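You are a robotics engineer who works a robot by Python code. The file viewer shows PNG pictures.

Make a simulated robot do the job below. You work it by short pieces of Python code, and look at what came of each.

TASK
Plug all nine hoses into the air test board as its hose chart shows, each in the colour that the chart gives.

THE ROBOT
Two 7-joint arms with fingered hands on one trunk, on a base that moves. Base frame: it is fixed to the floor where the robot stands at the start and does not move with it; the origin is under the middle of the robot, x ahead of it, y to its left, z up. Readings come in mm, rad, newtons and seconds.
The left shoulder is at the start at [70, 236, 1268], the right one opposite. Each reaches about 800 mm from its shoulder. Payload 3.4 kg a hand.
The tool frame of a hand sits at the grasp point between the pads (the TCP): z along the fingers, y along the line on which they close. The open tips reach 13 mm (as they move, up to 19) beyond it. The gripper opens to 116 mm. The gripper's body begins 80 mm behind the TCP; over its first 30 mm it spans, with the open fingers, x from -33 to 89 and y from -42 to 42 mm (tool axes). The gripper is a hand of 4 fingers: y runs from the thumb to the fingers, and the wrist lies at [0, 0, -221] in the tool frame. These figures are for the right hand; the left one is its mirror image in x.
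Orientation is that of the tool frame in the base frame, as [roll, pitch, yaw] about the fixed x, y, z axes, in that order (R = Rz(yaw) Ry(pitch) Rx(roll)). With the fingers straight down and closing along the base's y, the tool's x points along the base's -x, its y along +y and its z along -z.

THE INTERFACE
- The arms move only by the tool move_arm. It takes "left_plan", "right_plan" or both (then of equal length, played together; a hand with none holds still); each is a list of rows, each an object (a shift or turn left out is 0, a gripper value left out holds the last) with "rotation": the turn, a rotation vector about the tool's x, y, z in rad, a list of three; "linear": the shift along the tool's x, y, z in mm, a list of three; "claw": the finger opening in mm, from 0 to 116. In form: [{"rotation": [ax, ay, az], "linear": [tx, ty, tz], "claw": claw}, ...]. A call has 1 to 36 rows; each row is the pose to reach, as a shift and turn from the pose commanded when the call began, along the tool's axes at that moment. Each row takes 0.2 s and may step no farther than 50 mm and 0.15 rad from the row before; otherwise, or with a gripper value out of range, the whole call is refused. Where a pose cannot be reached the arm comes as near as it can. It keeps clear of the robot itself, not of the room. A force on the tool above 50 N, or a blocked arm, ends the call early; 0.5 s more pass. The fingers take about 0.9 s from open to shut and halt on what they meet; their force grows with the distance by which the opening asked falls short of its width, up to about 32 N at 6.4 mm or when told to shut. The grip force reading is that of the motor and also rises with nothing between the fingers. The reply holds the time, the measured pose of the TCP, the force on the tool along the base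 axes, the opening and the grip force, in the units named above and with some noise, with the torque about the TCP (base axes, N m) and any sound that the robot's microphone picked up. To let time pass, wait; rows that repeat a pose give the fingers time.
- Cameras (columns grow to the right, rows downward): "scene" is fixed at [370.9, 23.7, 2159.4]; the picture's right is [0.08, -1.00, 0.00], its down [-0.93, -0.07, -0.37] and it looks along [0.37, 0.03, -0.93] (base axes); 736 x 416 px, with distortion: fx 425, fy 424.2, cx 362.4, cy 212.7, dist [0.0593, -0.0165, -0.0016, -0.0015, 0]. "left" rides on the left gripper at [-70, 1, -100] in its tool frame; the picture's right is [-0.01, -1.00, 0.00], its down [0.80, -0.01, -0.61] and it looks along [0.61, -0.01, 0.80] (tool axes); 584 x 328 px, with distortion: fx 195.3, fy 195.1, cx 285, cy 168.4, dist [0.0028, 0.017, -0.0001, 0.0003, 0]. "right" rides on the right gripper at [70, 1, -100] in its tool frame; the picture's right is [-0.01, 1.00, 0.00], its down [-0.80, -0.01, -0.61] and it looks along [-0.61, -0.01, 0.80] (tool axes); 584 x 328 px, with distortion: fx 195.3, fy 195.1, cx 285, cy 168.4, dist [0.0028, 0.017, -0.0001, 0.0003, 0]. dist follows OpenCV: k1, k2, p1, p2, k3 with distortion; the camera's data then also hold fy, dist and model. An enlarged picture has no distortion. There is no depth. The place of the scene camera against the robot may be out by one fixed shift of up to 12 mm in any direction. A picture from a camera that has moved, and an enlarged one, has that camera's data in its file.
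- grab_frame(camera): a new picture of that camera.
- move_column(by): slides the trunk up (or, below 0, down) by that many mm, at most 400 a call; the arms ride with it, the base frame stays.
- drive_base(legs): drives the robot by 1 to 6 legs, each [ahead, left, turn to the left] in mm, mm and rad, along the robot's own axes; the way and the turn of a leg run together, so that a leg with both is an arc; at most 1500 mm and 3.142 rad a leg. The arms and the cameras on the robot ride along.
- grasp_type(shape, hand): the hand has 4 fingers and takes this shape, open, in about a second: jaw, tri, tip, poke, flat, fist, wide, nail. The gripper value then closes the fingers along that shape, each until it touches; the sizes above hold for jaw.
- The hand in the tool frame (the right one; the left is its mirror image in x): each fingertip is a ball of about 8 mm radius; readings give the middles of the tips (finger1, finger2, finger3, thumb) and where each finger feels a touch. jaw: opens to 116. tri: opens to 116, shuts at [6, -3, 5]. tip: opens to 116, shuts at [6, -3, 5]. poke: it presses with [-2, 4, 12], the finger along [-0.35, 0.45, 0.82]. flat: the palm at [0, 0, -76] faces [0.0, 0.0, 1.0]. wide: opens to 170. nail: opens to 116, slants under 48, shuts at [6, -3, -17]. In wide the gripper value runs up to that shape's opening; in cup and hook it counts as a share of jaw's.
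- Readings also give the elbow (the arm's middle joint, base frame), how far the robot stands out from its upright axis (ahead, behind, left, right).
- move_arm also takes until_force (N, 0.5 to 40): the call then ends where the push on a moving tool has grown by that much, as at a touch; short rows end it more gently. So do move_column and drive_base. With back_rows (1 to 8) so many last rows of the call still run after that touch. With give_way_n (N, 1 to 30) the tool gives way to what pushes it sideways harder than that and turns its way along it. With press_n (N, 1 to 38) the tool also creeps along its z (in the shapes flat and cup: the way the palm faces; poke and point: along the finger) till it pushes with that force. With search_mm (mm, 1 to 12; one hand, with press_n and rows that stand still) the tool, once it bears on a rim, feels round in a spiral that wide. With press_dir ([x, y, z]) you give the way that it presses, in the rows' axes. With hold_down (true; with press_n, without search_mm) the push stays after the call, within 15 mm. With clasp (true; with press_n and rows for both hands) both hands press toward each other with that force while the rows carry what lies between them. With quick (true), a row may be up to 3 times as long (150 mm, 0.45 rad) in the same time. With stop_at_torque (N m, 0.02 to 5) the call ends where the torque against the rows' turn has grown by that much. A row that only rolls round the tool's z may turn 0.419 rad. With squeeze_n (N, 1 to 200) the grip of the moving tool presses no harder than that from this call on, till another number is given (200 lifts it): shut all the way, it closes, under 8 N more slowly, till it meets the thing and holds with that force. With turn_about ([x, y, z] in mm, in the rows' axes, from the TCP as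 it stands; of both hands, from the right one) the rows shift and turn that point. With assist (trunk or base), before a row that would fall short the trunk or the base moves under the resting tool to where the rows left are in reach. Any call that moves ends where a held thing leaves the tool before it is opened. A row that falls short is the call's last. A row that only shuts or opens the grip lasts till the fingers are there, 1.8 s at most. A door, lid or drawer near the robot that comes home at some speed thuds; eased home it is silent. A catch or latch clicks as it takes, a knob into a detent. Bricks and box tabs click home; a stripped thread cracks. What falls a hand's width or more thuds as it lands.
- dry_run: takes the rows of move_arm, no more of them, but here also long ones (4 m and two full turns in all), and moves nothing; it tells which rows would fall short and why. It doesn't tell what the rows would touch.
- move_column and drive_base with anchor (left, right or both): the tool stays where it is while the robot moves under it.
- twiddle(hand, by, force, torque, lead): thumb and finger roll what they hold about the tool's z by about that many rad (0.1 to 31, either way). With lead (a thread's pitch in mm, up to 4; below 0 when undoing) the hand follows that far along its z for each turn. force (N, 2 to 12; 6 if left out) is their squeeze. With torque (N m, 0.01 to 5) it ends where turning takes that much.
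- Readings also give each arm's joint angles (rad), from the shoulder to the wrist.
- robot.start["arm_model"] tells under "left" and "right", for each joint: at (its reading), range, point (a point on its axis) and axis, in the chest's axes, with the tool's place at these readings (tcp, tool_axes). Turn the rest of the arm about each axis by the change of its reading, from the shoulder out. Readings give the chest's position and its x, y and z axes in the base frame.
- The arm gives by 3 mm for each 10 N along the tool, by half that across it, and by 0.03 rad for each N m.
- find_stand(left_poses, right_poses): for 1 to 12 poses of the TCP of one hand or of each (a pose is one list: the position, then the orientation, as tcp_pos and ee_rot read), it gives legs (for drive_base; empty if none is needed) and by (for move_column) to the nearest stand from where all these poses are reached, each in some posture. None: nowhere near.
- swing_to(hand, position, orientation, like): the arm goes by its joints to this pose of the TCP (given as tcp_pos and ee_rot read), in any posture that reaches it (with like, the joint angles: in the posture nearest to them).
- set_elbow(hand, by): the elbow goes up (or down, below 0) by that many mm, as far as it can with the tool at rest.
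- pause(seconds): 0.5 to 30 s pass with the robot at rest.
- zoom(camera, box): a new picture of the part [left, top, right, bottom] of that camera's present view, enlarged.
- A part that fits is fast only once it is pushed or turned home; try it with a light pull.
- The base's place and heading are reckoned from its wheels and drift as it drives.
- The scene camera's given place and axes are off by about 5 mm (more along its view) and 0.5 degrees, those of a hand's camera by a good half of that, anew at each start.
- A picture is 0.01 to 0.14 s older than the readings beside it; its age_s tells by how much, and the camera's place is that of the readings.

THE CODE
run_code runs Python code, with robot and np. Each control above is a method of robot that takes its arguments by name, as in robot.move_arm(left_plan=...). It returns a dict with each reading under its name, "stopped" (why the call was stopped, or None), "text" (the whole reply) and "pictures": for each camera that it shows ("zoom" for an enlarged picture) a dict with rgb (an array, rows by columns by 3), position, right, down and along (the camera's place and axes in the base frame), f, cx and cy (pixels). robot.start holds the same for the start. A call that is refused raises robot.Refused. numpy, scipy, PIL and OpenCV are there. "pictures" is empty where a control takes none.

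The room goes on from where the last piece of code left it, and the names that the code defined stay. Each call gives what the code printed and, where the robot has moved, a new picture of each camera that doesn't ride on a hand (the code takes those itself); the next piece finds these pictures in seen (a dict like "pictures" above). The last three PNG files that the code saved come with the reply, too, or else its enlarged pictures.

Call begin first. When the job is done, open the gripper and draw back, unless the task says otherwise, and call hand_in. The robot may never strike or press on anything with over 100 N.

Request:
begin()

```text
The code runs in /workdir/runs/start0.
t: 0.0
left_tcp_pos: [517.0, 64.9, 1340.6]
left_ee_rot: [3.141, -0.001, -3.141]
left_ft_force: [0.8, 0.5, 0.4]
left_ft_torque: [0.0, 0.02, -0.02]
left_finger_gap: 116.1
left_gripper_force: 0.1
left_shape: jaw
left_fingertips: [[-18.6, 65.8, 4.8], [18.4, 66.3, 4.8], [19.1, -65.6, 4.9], [-18.9, -66.6, 5.5]]
left_joint angles: [2.176, 0.073, -1.618, 0.728, -1.143, 2.009, -0.834]
left_elbow: [298.1, 227.7, 1424.4]
right_tcp_pos: [348.2, -219.8, 1420.4]
right_ee_rot: [3.141, 0.001, -3.141]
right_ft_force: [0.4, 0.0, 0.6]
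right_ft_torque: [0.02, 0.0, -0.01]
right_finger_gap: 115.9
right_gripper_force: 0.1
right_shape: jaw
right_fingertips: [[18.6, 66.0, 5.2], [-18.2, 66.7, 4.7], [-20.0, -65.5, 4.8], [18.9, -66.4, 4.6]]
right_joint angles: [-0.127, 2.557, 0.817, 1.477, -0.534, 1.969, 2.215]
right_elbow: [119.1, -370.9, 1505.5]
trunk travel left (down, up): [-775.0, 165.0]
robot x, y, heading: [1.7, 1.5, 0.0]
stands out: [613.0, 263.0, 296.0, 448.0]
chest position: [2.9, -0.9, 1267.9]
chest axes: [[1.0, 0.0, -0.0025], [0.0, 1.0, 0.0007], [0.0025, -0.0007, 1.0]]
at 0 s; pictures: scene
```

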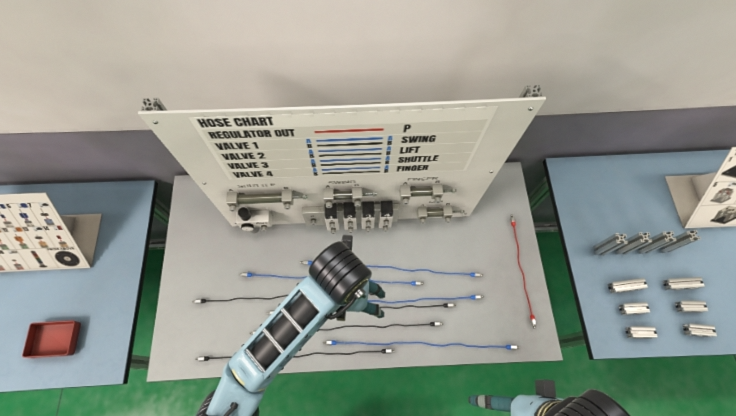

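```python
from PIL import Image
import json
print(robot.start.keys())
print(robot.start['arm_model'])
p=robot.start['pictures']['scene']
print({k:v for k,v in p.items() if k!='rgb'})
def save(p,name,s=1):
    im=Image.fromarray(np.asarray(p['rgb']).astype(np.uint8))
    if s!=1: im=im.resize((int(im.width*s),int(im.height*s)),Image.LANCZOS)
    im.save(name)
r=robot.zoom(camera='scene',box=[170,90,530,250]); save(r['pictures']['zoom'],'a.png'); print(r['pictures']['zoom']['rgb'].shape, r['text'])
r=robot.zoom(camera='scene',box=[160,230,560,390]); save(r['pictures']['zoom'],'b.png')
r=robot.grab_frame(camera='left'); save(r['pictures']['left'],'c.png',1.5)
```

```text
dict_keys(['stopped', 'text', 't', 'left_tcp_pos', 'left_ee_rot', 'left_ft_force', 'left_ft_torque', 'left_finger_gap', 'left_gripper_force', 'left_shape', 'left_fingertips', 'left_joint angles', 'left_elbow', 'right_tcp_pos', 'right_ee_rot', 'right_ft_force', 'right_ft_torque', 'right_finger_gap', 'right_gripper_force', 'right_shape', 'right_fingertips', 'right_joint angles', 'right_elbow', 'trunk travel left (down, up)', 'robot x, y, heading', 'stands out', 'chest position', 'chest axes', 'pictures', 'arm_model'])
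{'left': {'at': [2.17625, 0.07278, -1.61775, 0.7271, -1.14389, 2.00957, -0.83374], 'range': [[-1.15192, 2.96706], [-0.40143, 2.56563], [-2.56563, 2.56563], [0.03491, 2.51327], [-2.86234, 2.86234], [-2.00713, 2.00713], [-3.00197, 3.00197]], 'point': [[66.9, 170.1, 0.1], [66.9, 237.0, 0.1], [134.0, 243.0, 46.8], [293.3, 228.4, 156.0], [372.0, 192.1, 208.3], [510.1, 66.7, 296.6], [510.3, 66.7, 241.6]], 'axis': [[0.0, -1.0, 0.0007], [-0.5712, 0.0006, 0.8208], [-0.8187, -0.0731, -0.5696], [0.5677, 0.0462, -0.8219], [-0.6691, 0.6076, -0.428], [0.6716, 0.7409, 0.0019], [-0.0039, 0.0009, 1.0]], 'slides': [False, False, False, False, False, False, False], 'tcp': [510.9, 66.5, 75.2], 'tool_axes': [[-1.0, -0.0006, -0.0039], [-0.0006, 1.0, -0.0009], [0.0039, -0.0009, -1.0]]}, 'right': {'at': [-0.12793, 2.55708, 0.81751, 1.47672, -0.53337, 1.96821, 2.215], 'range': [[-1.15192, 2.96706], [-0.40143, 2.56563], [-2.56563, 2.56563], [0.03491, 2.51327], [-2.86234, 2.86234], [-2.00713, 2.00713], [-3.00197, 3.00197]], 'point': [[66.9, -168.3, 0.4], [66.9, -235.2, 0.4], [75.4, -280.4, 68.3], [116.3, -368.5, 235.8], [188.8, -332.1, 296.4], [340.6, -217.7, 376.9], [340.8, -217.8, 321.9]], 'axis': [[0.0, -1.0, 0.0007], [-0.9921, 0.0001, 0.1251], [0.1043, -0.5512, 0.8278], [-0.6765, 0.5708, 0.4653], [0.7356, 0.5541, 0.3897], [-0.6006, 0.7996, -0.0033], [0.0043, -0.0009, -1.0]], 'slides': [False, False, False, False, False, False, False], 'tcp': [341.5, -217.9, 155.5], 'tool_axes': [[-1.0, -0.0001, -0.0043], [-0.0001, 1.0, -0.0009], [0.0043, -0.0009, -1.0]]}}
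{'position': array([ 370.9,   23.7, 2159.4]), 'right': array([ 0.0772, -0.997 ,  0.    ]), 'down': array([-0.9266, -0.0717, -0.3691]), 'along': array([ 0.368 ,  0.0285, -0.9294]), 'f': 425.0, 'cx': 362.4, 'cy': 212.7, 'fy': 424.2, 'dist': array([ 0.0593, -0.0165, -0.0016, -0.0015,  0.    ]), 'model': 'radial', 'age_s': 0.076}
(416, 736, 3) 2.07 times; it has an f, cx and cy of its own
at 0 s; pictures: a.png, b.png, c.png
```

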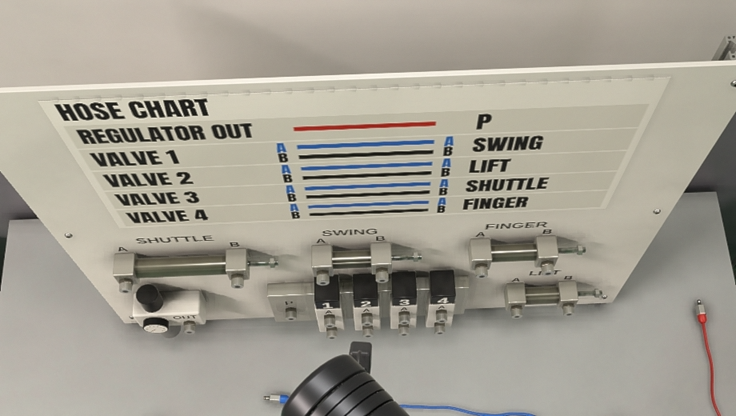

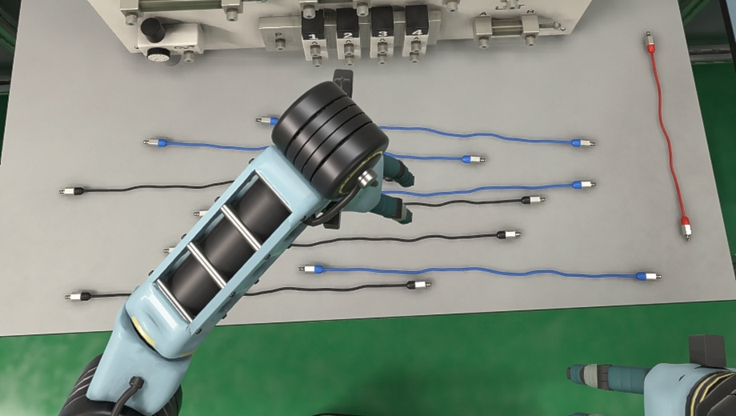

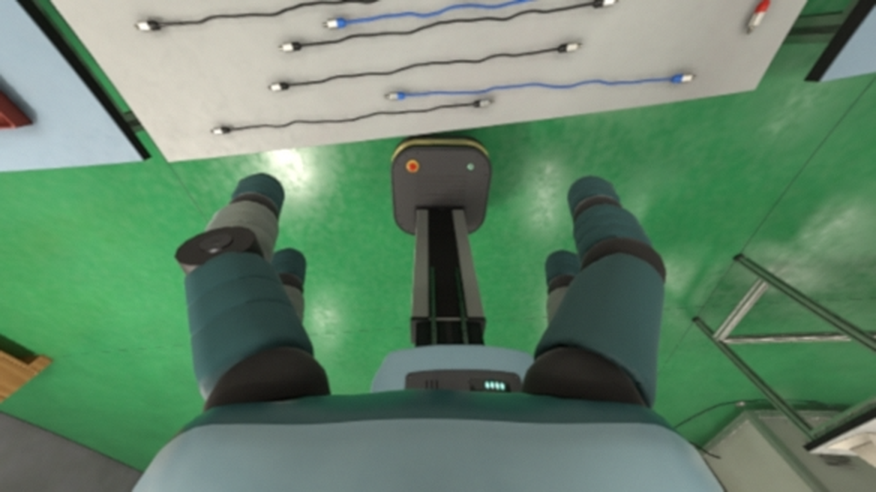

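```python
r=robot.zoom(camera='scene',box=[215,165,345,245]); save(r['pictures']['zoom'],'a.png',1.5)
r=robot.zoom(camera='scene',box=[315,165,475,245]); save(r['pictures']['zoom'],'b.png',1.5)
r=robot.zoom(camera='scene',box=[440,260,550,360]); save(r['pictures']['zoom'],'c.png',1.5)
```

```text
at 0 s; pictures: a.png, b.png, c.png
```

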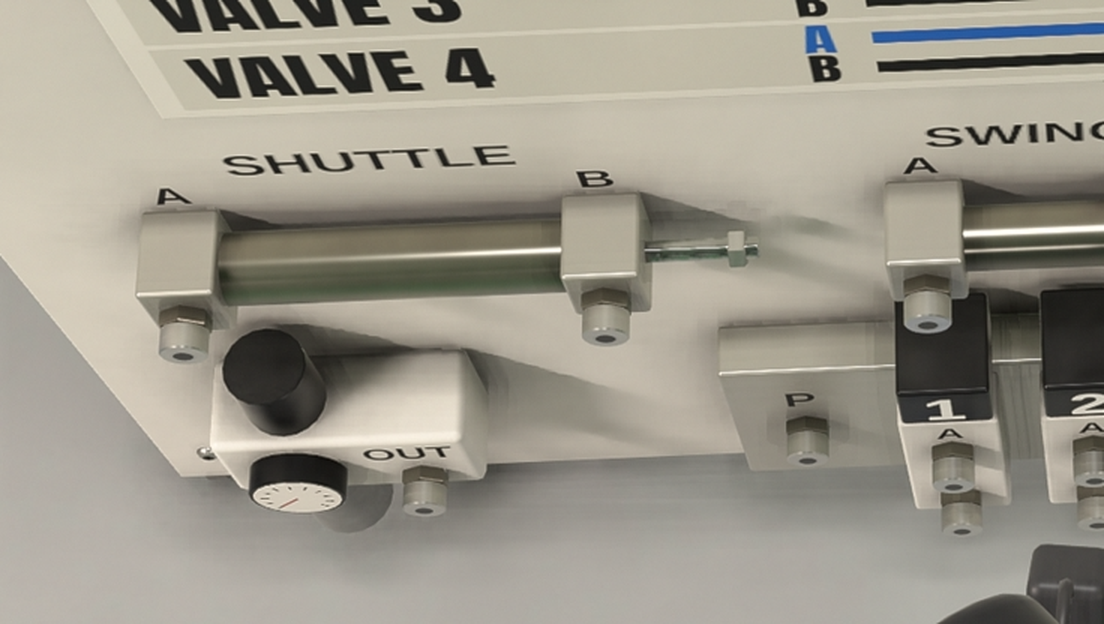

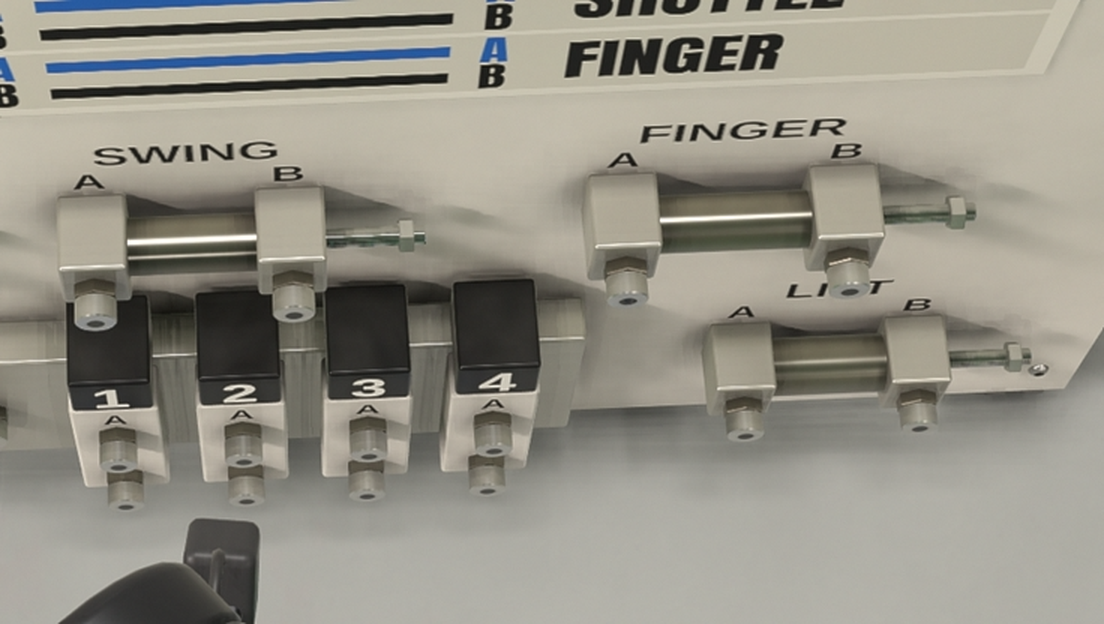

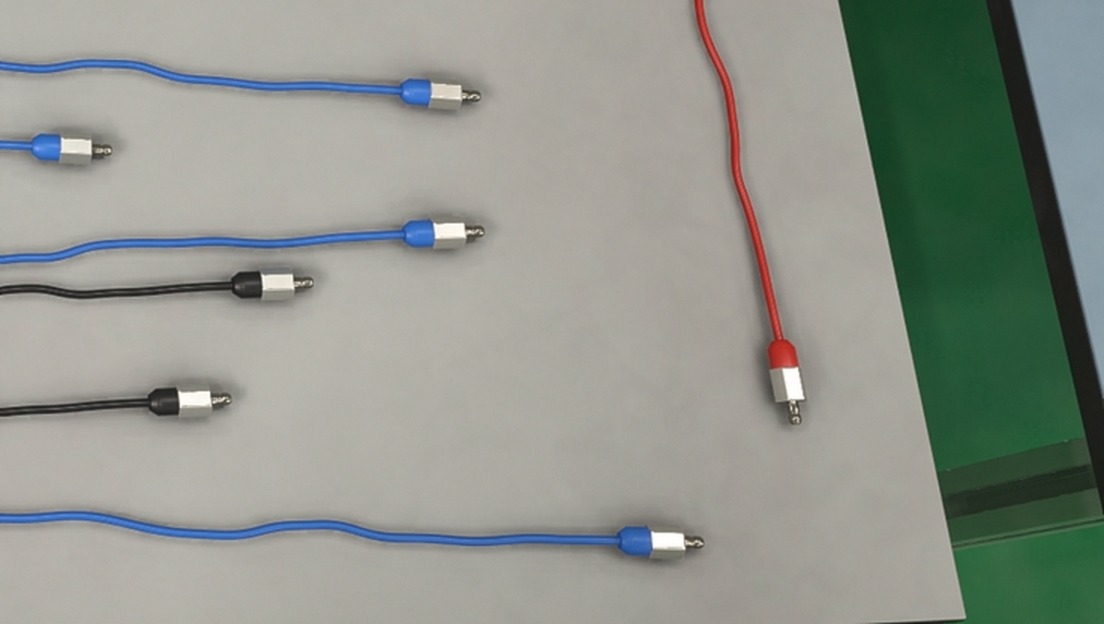

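```python
lib = r'''
import numpy as np, cv2, time
from PIL import Image, ImageDraw
from scipy.spatial.transform import Rotation as Rot
np.set_printoptions(precision=2, suppress=True, linewidth=160)
S={'last':robot.start}
def upd(r):
    if 'left_tcp_pos' in r: S['last']=r
    return r
def rpy2R(e): return Rot.from_euler('xyz',e).as_matrix()
def R2rpy(R): return Rot.from_matrix(R).as_euler('xyz')
def pose(h,r=None):
    r=r or S['last']
    return np.array(r[h+'_tcp_pos'],float), rpy2R(r[h+'_ee_rot'])
def unit(v):
    v=np.array(v,float); return v/np.linalg.norm(v)
def Rx(a): return Rot.from_rotvec([a,0,0]).as_matrix()
def Ry(a): return Rot.from_rotvec([0,a,0]).as_matrix()
def Rz(a): return Rot.from_rotvec([0,0,a]).as_matrix()
D=np.pi/180
RDOWN=np.diag([-1.,1,-1])
def save(p,name,s=1):
    a=p['rgb'] if isinstance(p,dict) else p
    im=Image.fromarray(np.asarray(a).astype(np.uint8))
    if s!=1: im=im.resize((int(im.width*s),int(im.height*s)),Image.LANCZOS)
    im.save(name)
def mkrows(p0,R0,wps,step=40,astep=0.12,claw=None):
    rows=[]; pc,Rc=p0,R0
    for (p1,R1) in wps:
        p1=np.array(p1,float)
        rv=Rot.from_matrix(Rc.T@R1).as_rotvec()
        n=max(1,int(np.ceil(max(np.linalg.norm(p1-pc)/step,np.linalg.norm(rv)/astep))))
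        for i in range(1,n+1):
            t=i/n
            p=pc+(p1-pc)*t; R=Rc@Rot.from_rotvec(rv*t).as_matrix()
            row={'linear':[float(v) for v in R0.T@(p-p0)],'rotation':[float(v) for v in Rot.from_matrix(R0.T@R).as_rotvec()]}
            if claw is not None: row['claw']=float(claw)
            rows.append(row)
        pc,Rc=p1,R1
    return rows
def brief(h,r=None):
    r=r or S['last']
    print(h,'t',r['t'],'pos',np.array(r[h+'_tcp_pos']),'rpy',np.round(np.array(r[h+'_ee_rot'])/D,1),'F',r[h+'_ft_force'],'gap',r[h+'_finger_gap'],'gf',r[h+'_gripper_force'],'stop',r['stopped'])
def extra(r):
    out=[]
    for l in r['text'].split('\n'):
        k=l.split(':')[0]
        if k in robot.start: continue
        out.append(l)
    return ' | '.join(out)
def goto(h,p,R=None,step=40,astep=0.12,claw=None,verbose=True,**kw):
    for it in range(6):
        p0,R0=pose(h)
        R1=R0 if R is None else R
        rows=mkrows(p0,R0,[(p,R1)],step,astep,claw)
        r=upd(robot.move_arm(**{h+'_plan':rows[:36]},**kw))
        if len(rows)<=36 or r['stopped']: break
    if verbose:
        p0,R0=pose(h)
        brief(h); print('   err',p0-np.array(p),'ang %.1f'%(np.linalg.norm(Rot.from_matrix(R0.T@R1).as_rotvec())/D),extra(r))
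    return r
def dry(h,wps):
    p0,R0=pose(h)
    rows=mkrows(p0,R0,wps,step=120,astep=0.35)
    return robot.dry_run(**{h+'_plan':rows})['text']
def proj(c,P):
    P=np.atleast_2d(np.array(P,float))-np.array(c['position'])
    x=P@np.array(c['right']); y=P@np.array(c['down']); z=P@np.array(c['along'])
    x=x/z; y=y/z
    d=c.get('dist',None)
    if d is not None:
        r2=x*x+y*y; k=1+d[0]*r2+d[1]*r2*r2+d[4]*r2**3
        x,y=x*k+2*d[2]*x*y+d[3]*(r2+2*x*x), y*k+d[2]*(r2+2*y*y)+2*d[3]*x*y
    return np.stack([c['f']*x+c['cx'],c.get('fy',c['f'])*y+c['cy']],1)
def ray(c,uv):
    K=np.array([[c['f'],0,c['cx']],[0,c.get('fy',c['f']),c['cy']],[0,0,1.]])
    d=c.get('dist',None); d=np.zeros(5) if d is None else np.array(d,float)
    x,y=cv2.undistortPoints(np.array([[uv]],float),K,d)[0,0]
    return np.array(c['position'],float),unit(x*np.array(c['right'])+y*np.array(c['down'])+np.array(c['along']))
def hit(c,uv,n,d):
    o,v=ray(c,uv); n=np.array(n,float)
    return o+v*(d-o@n)/(v@n)
def hitz(c,uv,z): return hit(c,uv,[0,0,1],z)
def tri(obs):
    A=np.zeros((3,3)); b=np.zeros(3); rs=[ray(c,uv) for c,uv in obs]
    for o,v in rs:
        M=np.eye(3)-np.outer(v,v); A+=M; b+=M@o
    P=np.linalg.solve(A,b)
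    return P,[float(np.round(np.linalg.norm(np.cross(P-o,v)),2)) for o,v in rs]
def grab(cam): return robot.grab_frame(camera=cam)['pictures'][cam]
def zoom(cam,box): return robot.zoom(camera=cam,box=[float(b) for b in box])['pictures']['zoom']
'''
open('lib.py','w').write(lib); exec(lib)
print(dry('left',[([380,330,1400],RDOWN)]))
r=goto('left',[380,330,1400],RDOWN)
print(r['text'])
```

```text
left hand would fall short: row 3 (row 3: joint 1, 6 at its end (1 is at the shoulder); short by 6.0 mm and 0.0 rad; another posture of the arm reaches the last pose; with assist the robot looks for a place from which the rows are in reach)
left fingertips at the last pose, as now bent (base frame): [[398.0, 397.0, 1395.0], [360.0, 397.0, 1395.0], [360.0, 265.0, 1395.0], [398.0, 265.0, 1395.0]]
left t 2.4 pos [ 384.   324.6 1396.7] rpy [ 180.    -0.2 -180. ] F [-1.2, 1.2, 0.4] gap 116.1 gf 0.0 stop None
   err [ 4.  -5.4 -3.3] ang 0.2 left hand out of reach, approached as far as the arm can: row 8 (row 8: joint 1, 6 at its end (1 is at the shoulder); short by 6.0 mm and 0.0 rad) | left joints allow a turn about the tool's z of: [1.745, -4.189]
t: 2.4
left_tcp_pos: [384.0, 324.6, 1396.7]
left_ee_rot: [3.141, -0.003, -3.141]
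left_ft_force: [-1.2, 1.2, 0.4]
left_ft_torque: [0.02, 0.01, 0.01]
left_finger_gap: 116.1
left_gripper_force: 0.0
left_shape: jaw
left_fingertips: [[-18.6, 65.8, 4.8], [18.4, 66.3, 4.8], [19.1, -65.6, 4.9], [-18.9, -66.6, 5.5]]
left_joint angles: [2.948, 0.771, -2.396, 1.403, -0.78, 2.021, -1.155]
left_elbow: [131.1, 414.7, 1468.3]
left hand out of reach, approached as far as the arm can: row 8 (row 8: joint 1, 6 at its end (1 is at the shoulder); short by 6.0 mm and 0.0 rad)
right_tcp_pos: [348.6, -218.3, 1419.9]
right_ee_rot: [3.141, -0.001, -3.141]
right_ft_force: [-0.1, 0.1, 0.2]
right_ft_torque: [-0.02, 0.01, 0.0]
right_finger_gap: 115.9
right_gripper_force: 0.1
right_shape: jaw
right_fingertips: [[18.6, 66.0, 5.2], [-18.2, 66.7, 4.7], [-20.0, -65.5, 4.8], [18.9, -66.4, 4.6]]
right_joint angles: [-0.131, 2.559, 0.817, 1.477, -0.534, 1.965, 2.215]
right_elbow: [118.6, -368.3, 1504.0]
left joints allow a turn about the tool's z of: [1.745, -4.189]
trunk travel left (down, up): [-775.0, 165.0]
robot x, y, heading: [1.7, 1.5, 0.0]
stands out: [480.0, 263.0, 488.0, 447.0]
chest position: [3.2, 0.8, 1267.3]
chest axes: [[1.0, 0.0, -0.0023], [0.0, 1.0, -0.0001], [0.0023, 0.0001, 1.0]]
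at 2 s; pictures: scene
```

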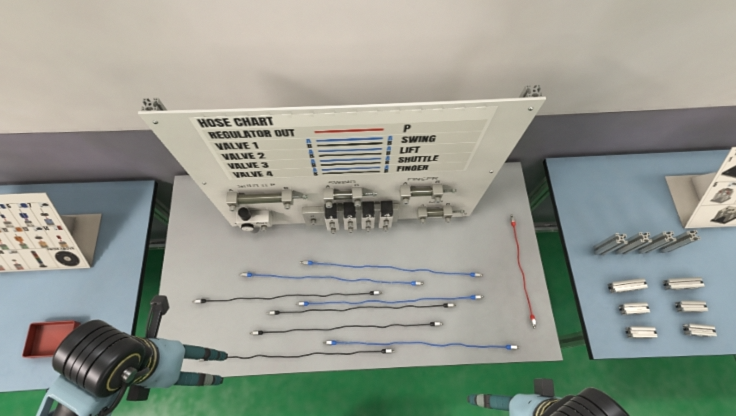

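```python
sc0=seen['scene']
z0=zoom('scene',[180,240,540,380]); save(z0,'a.png',1.5)
cl=grab('left'); cr=grab('right')
save(cl,'b.png',2); save(cr,'c.png',2)
print({k:v for k,v in cr.items() if k!='rgb'})
print({k:v for k,v in cl.items() if k!='rgb'})
```

```text
{'position': array([ 279.4, -216.3, 1520.4]), 'right': array([ 0.01,  1.  , -0.  ]), 'down': array([ 0.8 , -0.01,  0.6 ]), 'along': array([ 0.6 , -0.01, -0.8 ]), 'f': 195.3, 'cx': 285.0, 'cy': 168.4, 'fy': 195.1, 'dist': array([ 0.  ,  0.02, -0.  ,  0.  ,  0.  ]), 'model': 'radial', 'age_s': 0.046}
{'position': array([ 455.6,  324.1, 1497.4]), 'right': array([ 0.01, -1.  ,  0.  ]), 'down': array([-0.79, -0.01,  0.61]), 'along': array([-0.61, -0.01, -0.79]), 'f': 195.3, 'cx': 285.0, 'cy': 168.4, 'fy': 195.1, 'dist': array([ 0.  ,  0.02, -0.  ,  0.  ,  0.  ]), 'model': 'radial', 'age_s': 0.042}
at 2 s; pictures: a.png, b.png, c.png
```

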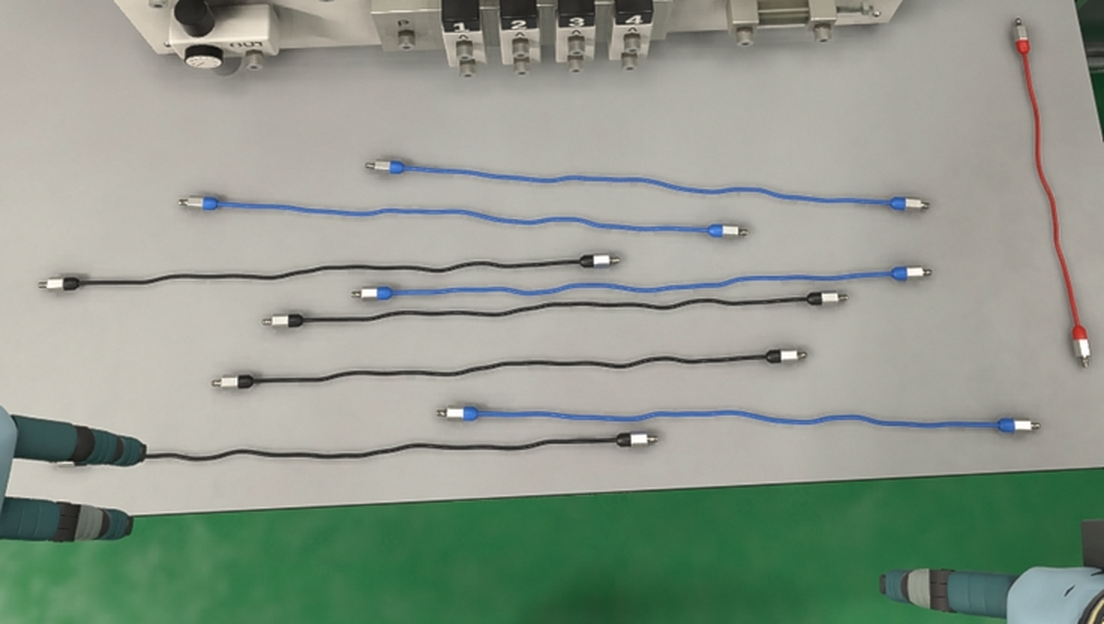

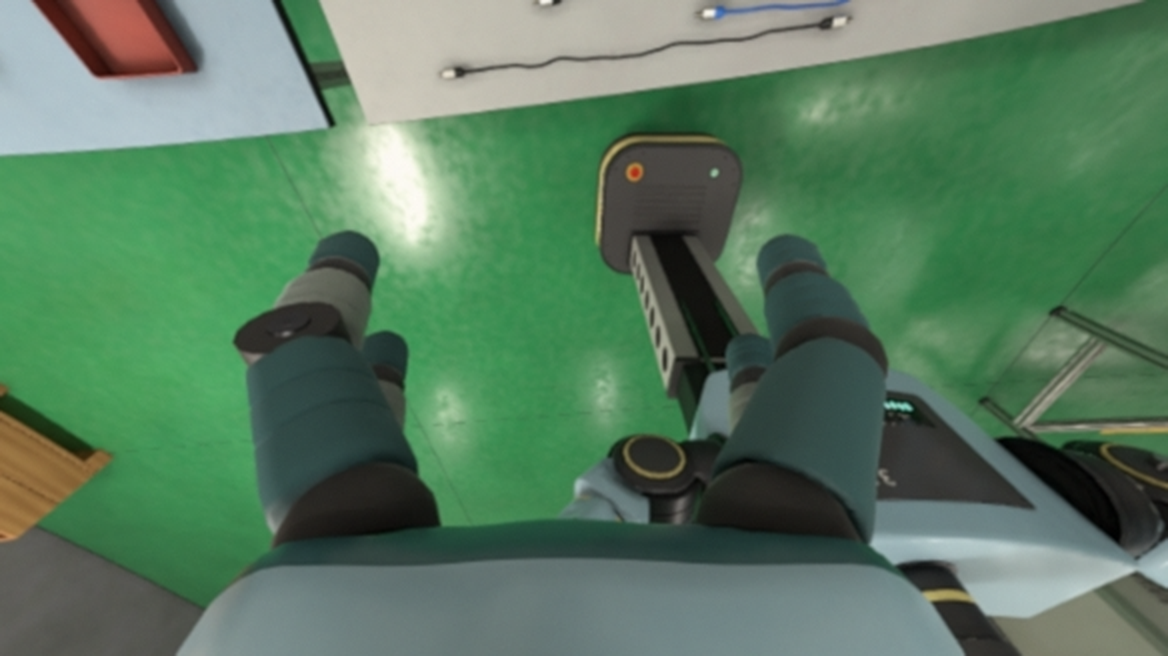

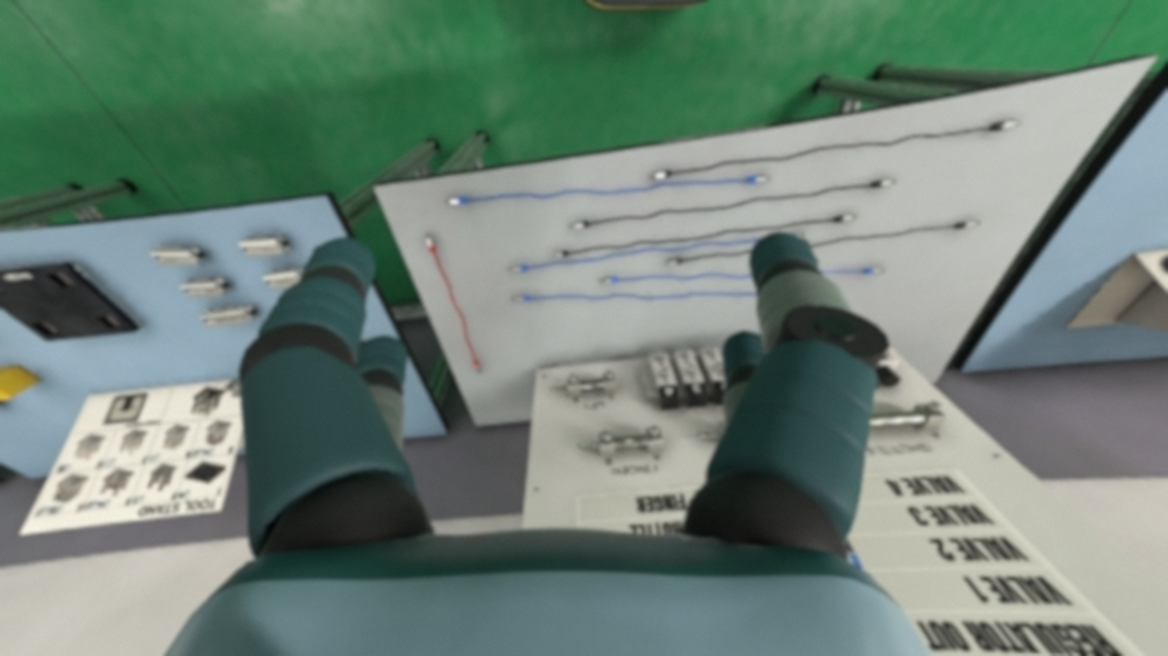

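```python
print(tri([(z0,(641/1.5,439/1.5)),(cl,(840/2,21/2)),(cr,(659/2,175/2))]))
print(tri([(z0,(456/1.5,413/1.5)),(cl,(707/2,14/2)),(cr,(761/2,179/2))]))
print(tri([(z0,(1023/1.5,426/1.5)),(cr,(455/2,202/2))]))
print(tri([(sc0,(147,381)),(cl,(368/2,124/2)),(cr,(1155/2,57/2))]))
print(tri([(sc0,(563,360)),(cr,(375/2,186/2))]))
print('board corner',tri([(sc0,(470,215)),(cr,(538/2,369/2))]))
print('finger cyl',tri([(sc0,(421,192)),(cr,(628/2,445/2))]))
for uv in [(147,381),(563,360),(175,176),(521,162)]: print(hitz(sc0,uv,850))
```

```text
(array([469.08, -55.21, 783.31]), [4.7, 0.41, 4.4])
(array([479.42, 131.28, 779.24]), [4.58, 1.1, 4.37])
(array([ 503.98, -420.67,  822.88]), [1.7, 1.7])
(array([334.51, 667.98, 749.42]), [6.76, 4.2, 5.65])
(array([ 482.57, -567.39,  800.08]), [1.04, 1.04])
board corner (array([ 933.12, -303.95,  788.6 ]), [1.53, 1.53])
finger cyl (array([ 887.52, -108.31, 1052.9 ]), [4.42, 4.42])
[333.26 627.54 850.  ]
[ 478.28 -546.74  850.  ]
[973.54 706.79 850.  ]
[1119.33 -467.69  850.  ]
at 2 s; pictures: none, as the robot has not moved
```

```python
ims=[]
for sh in ['tri','tip','nail']:
    r=upd(robot.grasp_type(shape=sh,hand='left')); print(sh,r['left_fingertips'],r['left_finger_gap'],extra(r))
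    row=[]
    for c in [40,14]:
        r=upd(robot.move_arm(left_plan=[{'claw':c}]*3)); print(c,r['left_fingertips'],r['left_finger_gap'])
        row.append(grab('left')['rgb'])
    ims.append(np.hstack(row))
save(np.vstack(ims),'a.png')
save(zoom('right',[250,120,400,230]),'b.png',1.5)
```

```text
tri [[-18.6, 65.8, 4.8], [18.4, 66.3, 4.8], [19.1, -65.6, 4.9], [-18.9, -66.6, 5.5]] 116.1 
40 [[-19.8, 28.7, 3.8], [18.6, 28.9, 5.7], [19.1, -28.0, 5.2], [-19.3, -26.6, 4.5]] 39.4
14 [[-19.0, 15.0, 4.0], [18.3, 15.6, 3.8], [18.0, -14.8, 3.8], [-19.0, -15.6, 5.5]] 14.7
tip [[-19.5, 64.9, 5.3], [19.4, 66.0, 5.9], [18.8, -64.7, 5.8], [-19.0, -65.4, 4.7]] 116.3 
40 [[-19.0, 27.5, 4.8], [18.9, 28.5, 5.8], [18.7, -27.4, 4.8], [-19.0, -28.9, 5.0]] 39.3
14 [[-19.0, 15.8, 4.5], [18.9, 15.1, 3.7], [18.8, -14.7, 5.3], [-19.1, -15.5, 4.6]] 14.3
nail [[-19.3, 64.2, 4.6], [19.7, 63.5, 5.4], [18.5, -63.7, 5.1], [-18.9, -65.3, 5.0]] 114.6 
40 [[-18.7, 26.1, -16.2], [19.1, 25.8, -14.9], [19.1, -25.3, -15.8], [-19.0, -25.9, -15.0]] 40.4
14 [[-19.8, 13.5, -17.1], [18.3, 15.2, -16.2], [19.0, -15.4, -16.7], [-19.1, -14.7, -16.6]] 13.7
at 17 s; pictures: scene, a.png, b.png
```

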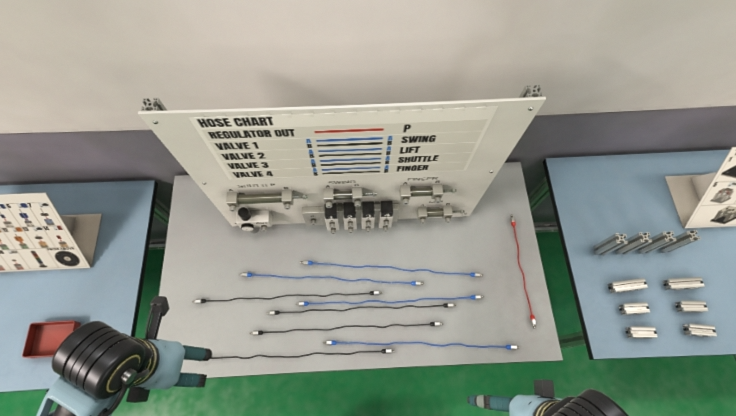

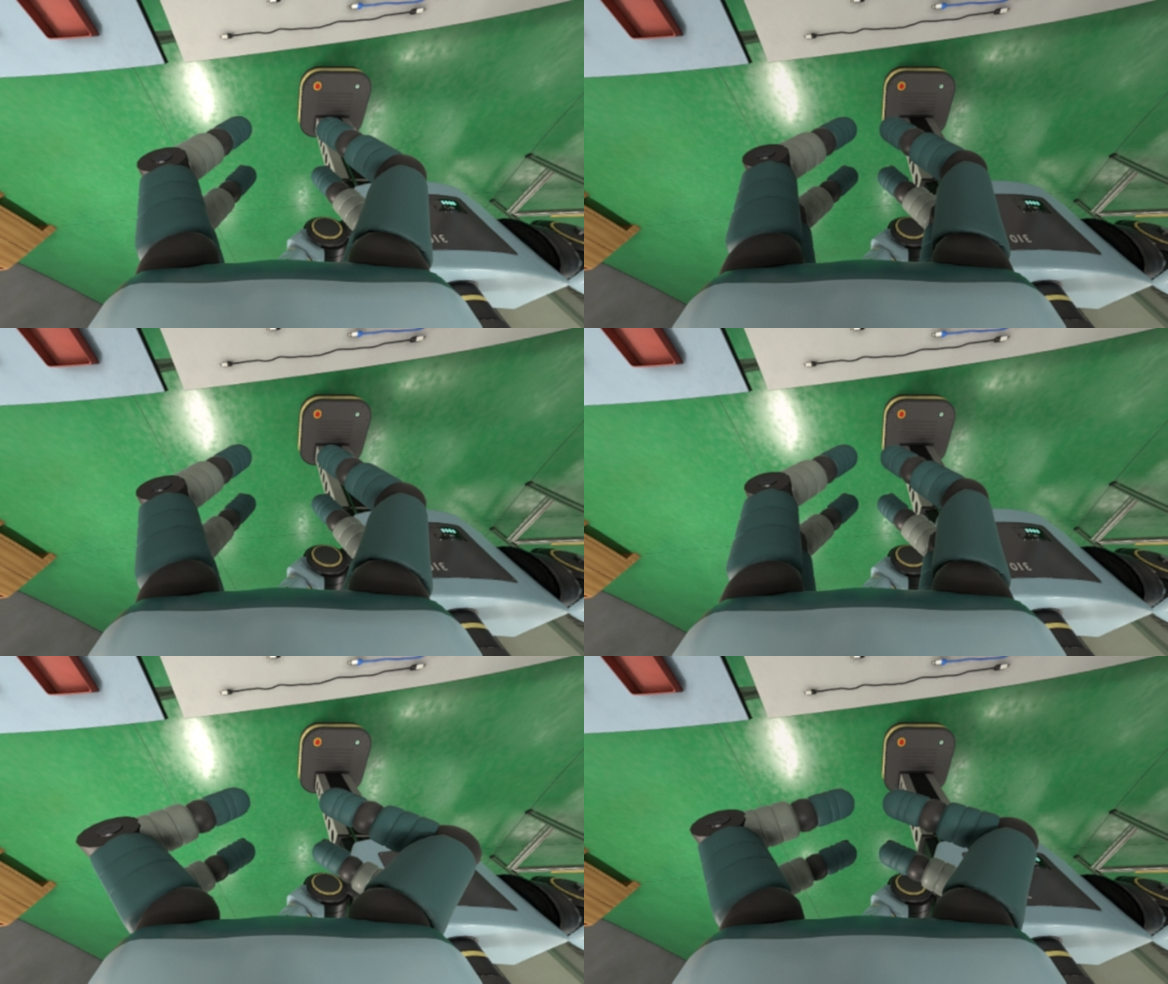

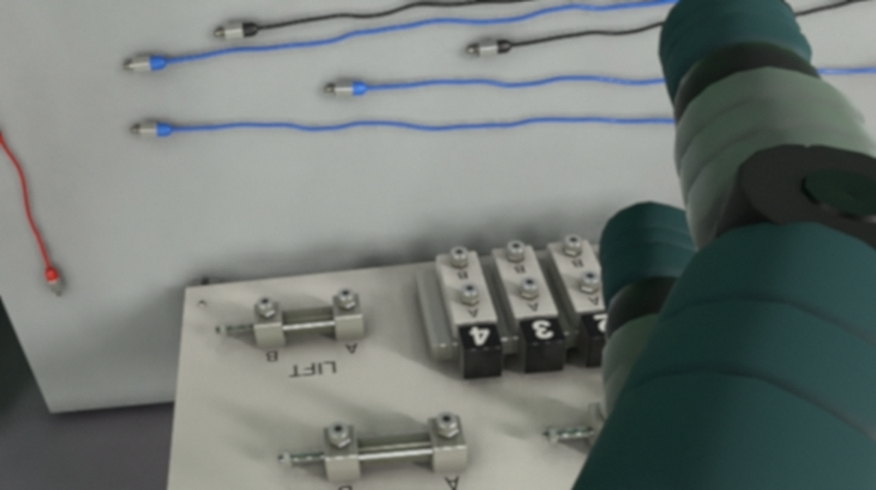

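```python
lib2 = r'''
from scipy.optimize import least_squares
AM=robot.start['arm_model']
_AM={h:dict(at=np.array(AM[h]['at']),pt=np.array(AM[h]['point']),ax=np.array([unit(a) for a in AM[h]['axis']]),rng=np.array(AM[h]['range']),tcp=np.array(AM[h]['tcp']),R=np.array(AM[h]['tool_axes']).T) for h in ('left','right')}
def rod(a,t):
    K=np.array([[0,-a[2],a[1]],[a[2],0,-a[0]],[-a[1],a[0],0]]); return np.eye(3)+np.sin(t)*K+(1-np.cos(t))*K@K
def fk(h,q,full=False):
    m=_AM[h]; R=np.eye(3); t=np.zeros(3); pts=[]; axs=[]
    for i in range(7):
        pts.append(R@m['pt'][i]+t); axs.append(R@m['ax'][i])
        Ri=rod(m['ax'][i],q[i]-m['at'][i]); ti=m['pt'][i]-Ri@m['pt'][i]
        t=R@ti+t; R=R@Ri
    if full: return R@m['tcp']+t,R@m['R'],np.array(pts),np.array(axs)
    return R@m['tcp']+t,R@m['R']
def chest(r=None):
    r=r or S['last']; return np.array(r['chest position']),np.array(r['chest axes']).T
def ik(h,p,R,q0,ch=None,iters=60,center=0.05):
    cp,cR=ch or chest()
    pt=cR.T@(np.array(p)-cp); Rt=cR.T@R
    m=_AM[h]; lo,hi=m['rng'][:,0],m['rng'][:,1]; q=np.clip(np.array(q0,float),lo,hi)
    for it in range(iters):
        pp,RR,pts,axs=fk(h,q,True)
        e=np.r_[(pt-pp)/300,Rot.from_matrix(Rt@RR.T).as_rotvec()]
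        J=np.vstack([np.cross(axs,pp-pts).T/300,axs.T])
        Ji=J.T@np.linalg.inv(J@J.T+1e-3*np.eye(6))
        g=(np.exp(-(q-lo)/0.25)-np.exp(-(hi-q)/0.25))*center*10*(it<iters-8)
        dq=Ji@e+(np.eye(7)-Ji@J)@g
        n=np.abs(dq).max()
        if n>0.3: dq*=0.3/n
        q=np.clip(q+dq,lo,hi)
    pp,RR,pts,axs=fk(h,q,True)
    err=np.linalg.norm(pt-pp)+300*np.linalg.norm(Rot.from_matrix(Rt@RR.T).as_rotvec())
    return q,err,min((q-lo).min(),(hi-q).min()),cR@pts[3]+cp
'''
open('lib2.py','w').write(lib2); exec(lib2)
for h in ('left','right'):
    q=S['last'][h+'_joint angles']; p,R=fk(h,q); cp,cR=chest()
    print(cR@p+cp,pose(h)[0],R2rpy(cR@R),R2rpy(pose(h)[1]))
    print(fk(h,np.zeros(7),True))
t0=time.time()
rng=np.random.default_rng(0)
for k in range(8):
    m=_AM['left']['rng']; q0=m[:,0]+(m[:,1]-m[:,0])*rng.random(7)
    print(ik('left',[620,80,1050],Ry(-90*D)@RDOWN,q0))
print(time.time()-t0)
```

```text
[ 379.3   325.78 1400.19] [ 382.7  324.5 1399. ] [-3.14  0.   -3.14] [ 3.14 -0.   -3.14]
(array([  69.01,  236.42, -798.37]), array([[ 0.,  1.,  0.],
       [ 1., -0., -0.],
       [-0.,  0., -1.]]), array([[  66.9 ,  170.1 ,    0.1 ],
       [  66.94,  237.  ,    0.03],
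       [  67.15,  236.95,  -81.94],
       [  96.33,  236.8 , -273.42],
       [  67.95,  236.72, -370.58],
       [  68.48,  236.56, -576.97],
       [  68.66,  236.5 , -631.97]]), array([[ 0., -1.,  0.],
       [ 1.,  0.,  0.],
       [-0.,  0.,  1.],
       [ 0., -1.,  0.],
       [-0.,  0.,  1.],
       [-0., -1.,  0.],
       [-0.,  0.,  1.]]))
[ 344.56 -217.01 1423.1 ] [ 348.2 -219.2 1420.6] [ 3.14  0.   -3.14] [ 3.14 -0.   -3.14]
(array([  68.91, -235.69, -798.04]), array([[ 0.,  1.,  0.],
       [ 1., -0., -0.],
       [-0.,  0., -1.]]), array([[  66.9 , -168.3 ,    0.4 ],
       [  66.91, -235.2 ,    0.4 ],
       [  67.05, -235.26,  -81.61],
       [  96.22, -235.38, -273.03],
       [  67.79, -235.38, -370.21],
       [  68.25, -235.56, -576.64],
       [  68.44, -235.58, -631.64]]), array([[ 0., -1.,  0.],
       [-1.,  0., -0.],
       [ 0., -0., -1.],
       [-0., -1.,  0.],
       [ 0., -0., -1.],
       [-0., -1.,  0.],
       [ 0., -0., -1.]]))
(array([-1.15, -0.4 , -2.26,  0.03,  1.1 ,  2.01,  3.  ]), np.float64(1661.2710559369875), np.float64(0.0), array([-160.65,  109.94, 1186.64]))
(array([ 2.97,  2.57,  2.25,  1.99, -0.93, -1.09, -3.  ]), np.float64(444.79366226209424), np.float64(0.0), array([  44.9 ,  367.36, 1027.86]))
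(array([-0.02, -0.4 ,  0.02,  1.72, -2.86,  0.14, -2.47]), np.float64(133.3071236113554), np.float64(0.0), array([  93.79,  130.78, 1016.61]))
(array([ 0.14, -0.02, -0.47,  1.69, -1.08, -0.54,  2.64]), np.float64(7.202794041271921e-13), np.float64(0.36670567287725264), array([ 131.64,  219.1 , 1001.81]))
(array([ 1.56, -0.4 ,  2.57,  2.03, -2.07,  1.79, -3.  ]), np.float64(721.4851986478727), np.float64(0.0), array([ 326.58,  144.81, 1243.63]))
(array([-0.02, -0.4 ,  0.02,  1.72, -2.86,  0.14, -2.47]), np.float64(133.3071236113556), np.float64(0.0), array([  93.79,  130.78, 1016.61]))
(array([-0.02, -0.4 ,  0.02,  1.72, -2.86,  0.14, -2.47]), np.float64(133.3071236113552), np.float64(0.0), array([  93.79,  130.78, 1016.61]))
(array([ 1.37,  0.44, -2.03,  1.69, -0.38, -1.39, -2.63]), np.float64(4.3758370836233025e-13), np.float64(0.3767710968455873), array([ 319.38,  330.63, 1204.57]))
0.5977745056152344
at 17 s; pictures: none, as the robot has not moved
```

```python
r=upd(robot.grasp_type(shape='jaw',hand='left'))
Rf=Ry(-90*D)@RDOWN
q,e,mg,el=ik('left',[600,200,1080],Rf,[1.37,0.44,-2.03,1.69,-0.38,-1.39,-2.63]); print(q,e,mg,el)
try:
    r=upd(robot.swing_to(hand='left',position=[600,200,1080],orientation=list(R2rpy(Rf)),like=list(q))); brief('left'); print(r['left_joint angles'],extra(r))
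except robot.Refused as e: print(e)
c1=grab('left'); save(c1,'a.png',2)
```

```text
[ 1.39  0.91 -2.    1.98 -0.54 -1.22 -2.65] 4.482478342462689e-13 0.35319072512395566 [ 252.27  437.21 1224.06]
solution.py:74: UserWarning: Gimbal lock detected. Setting third angle to zero since it is not possible to uniquely determine all angles.
left t 21.1 pos [ 600.5  199.3 1079.7] rpy [36.7 89.7 36.7] F [-0.6, 0.3, -0.3] gap 115.8 gf 0.0 stop None
[1.367, 0.925, -1.974, 1.995, -0.557, -1.225, -2.66]
at 21 s; pictures: scene, a.png
```

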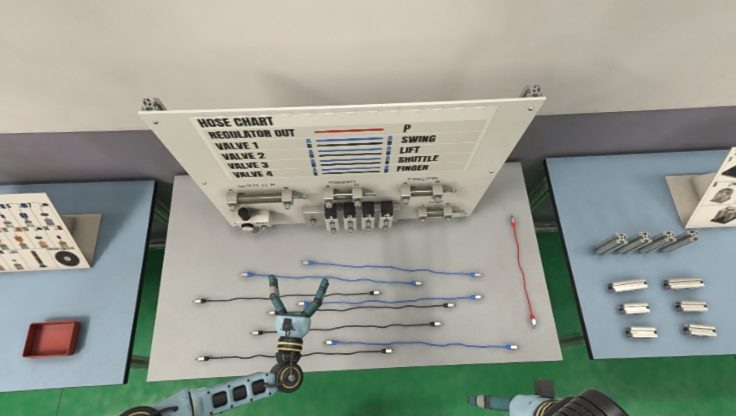

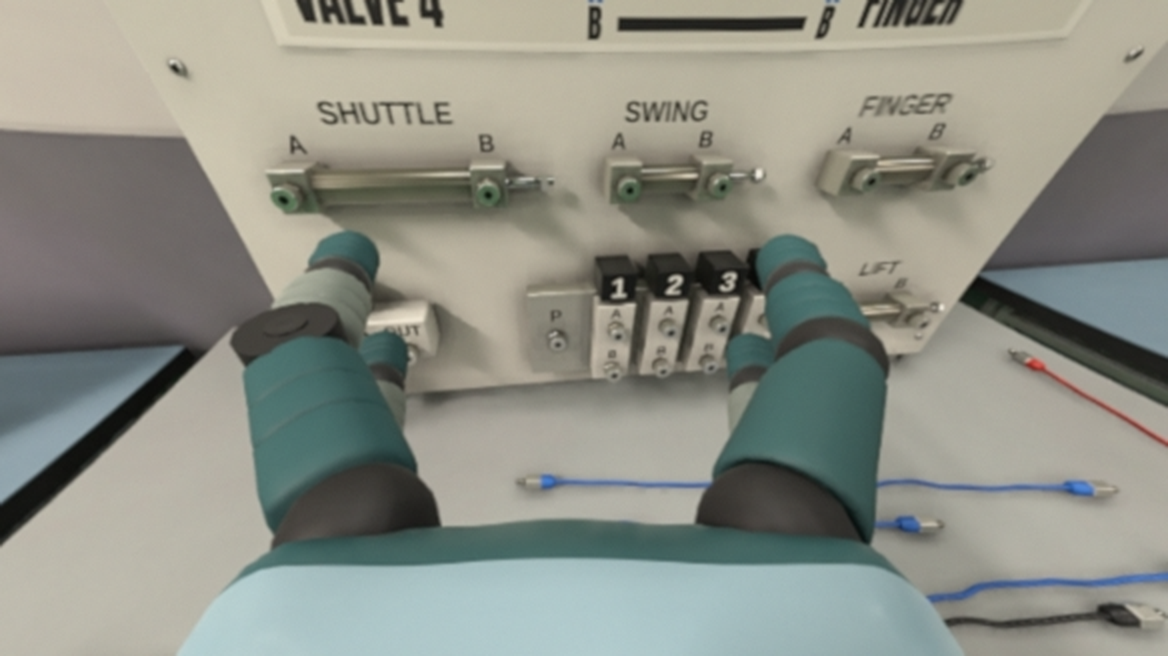

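```python
import warnings; warnings.filterwarnings('ignore')
zs=zoom('scene',[220,170,470,250]); save(zs,'a.png',2)
r=upd(robot.move_column(by=-100)); brief('left')
r=goto('left',[620,60,960],Rz(0*D)@Rf)
c2=grab('left'); save(c2,'b.png',2)
```

```text
left t 22.9 pos [599.6 199.3 979.2] rpy [31.6 89.8 31.6] F [-0.6, 0.5, 0.1] gap 115.8 gf 0.0 stop None
left t 25.2 pos [621.5  59.7 960.8] rpy [173.1  89.7 173. ] F [-0.3, 0.2, -1.0] gap 115.8 gf 0.0 stop None
   err [ 1.5 -0.3  0.8] ang 0.3 left joints allow a turn about the tool's z of: [0.698, -6.283]
at 25 s; pictures: scene, a.png, b.png
```

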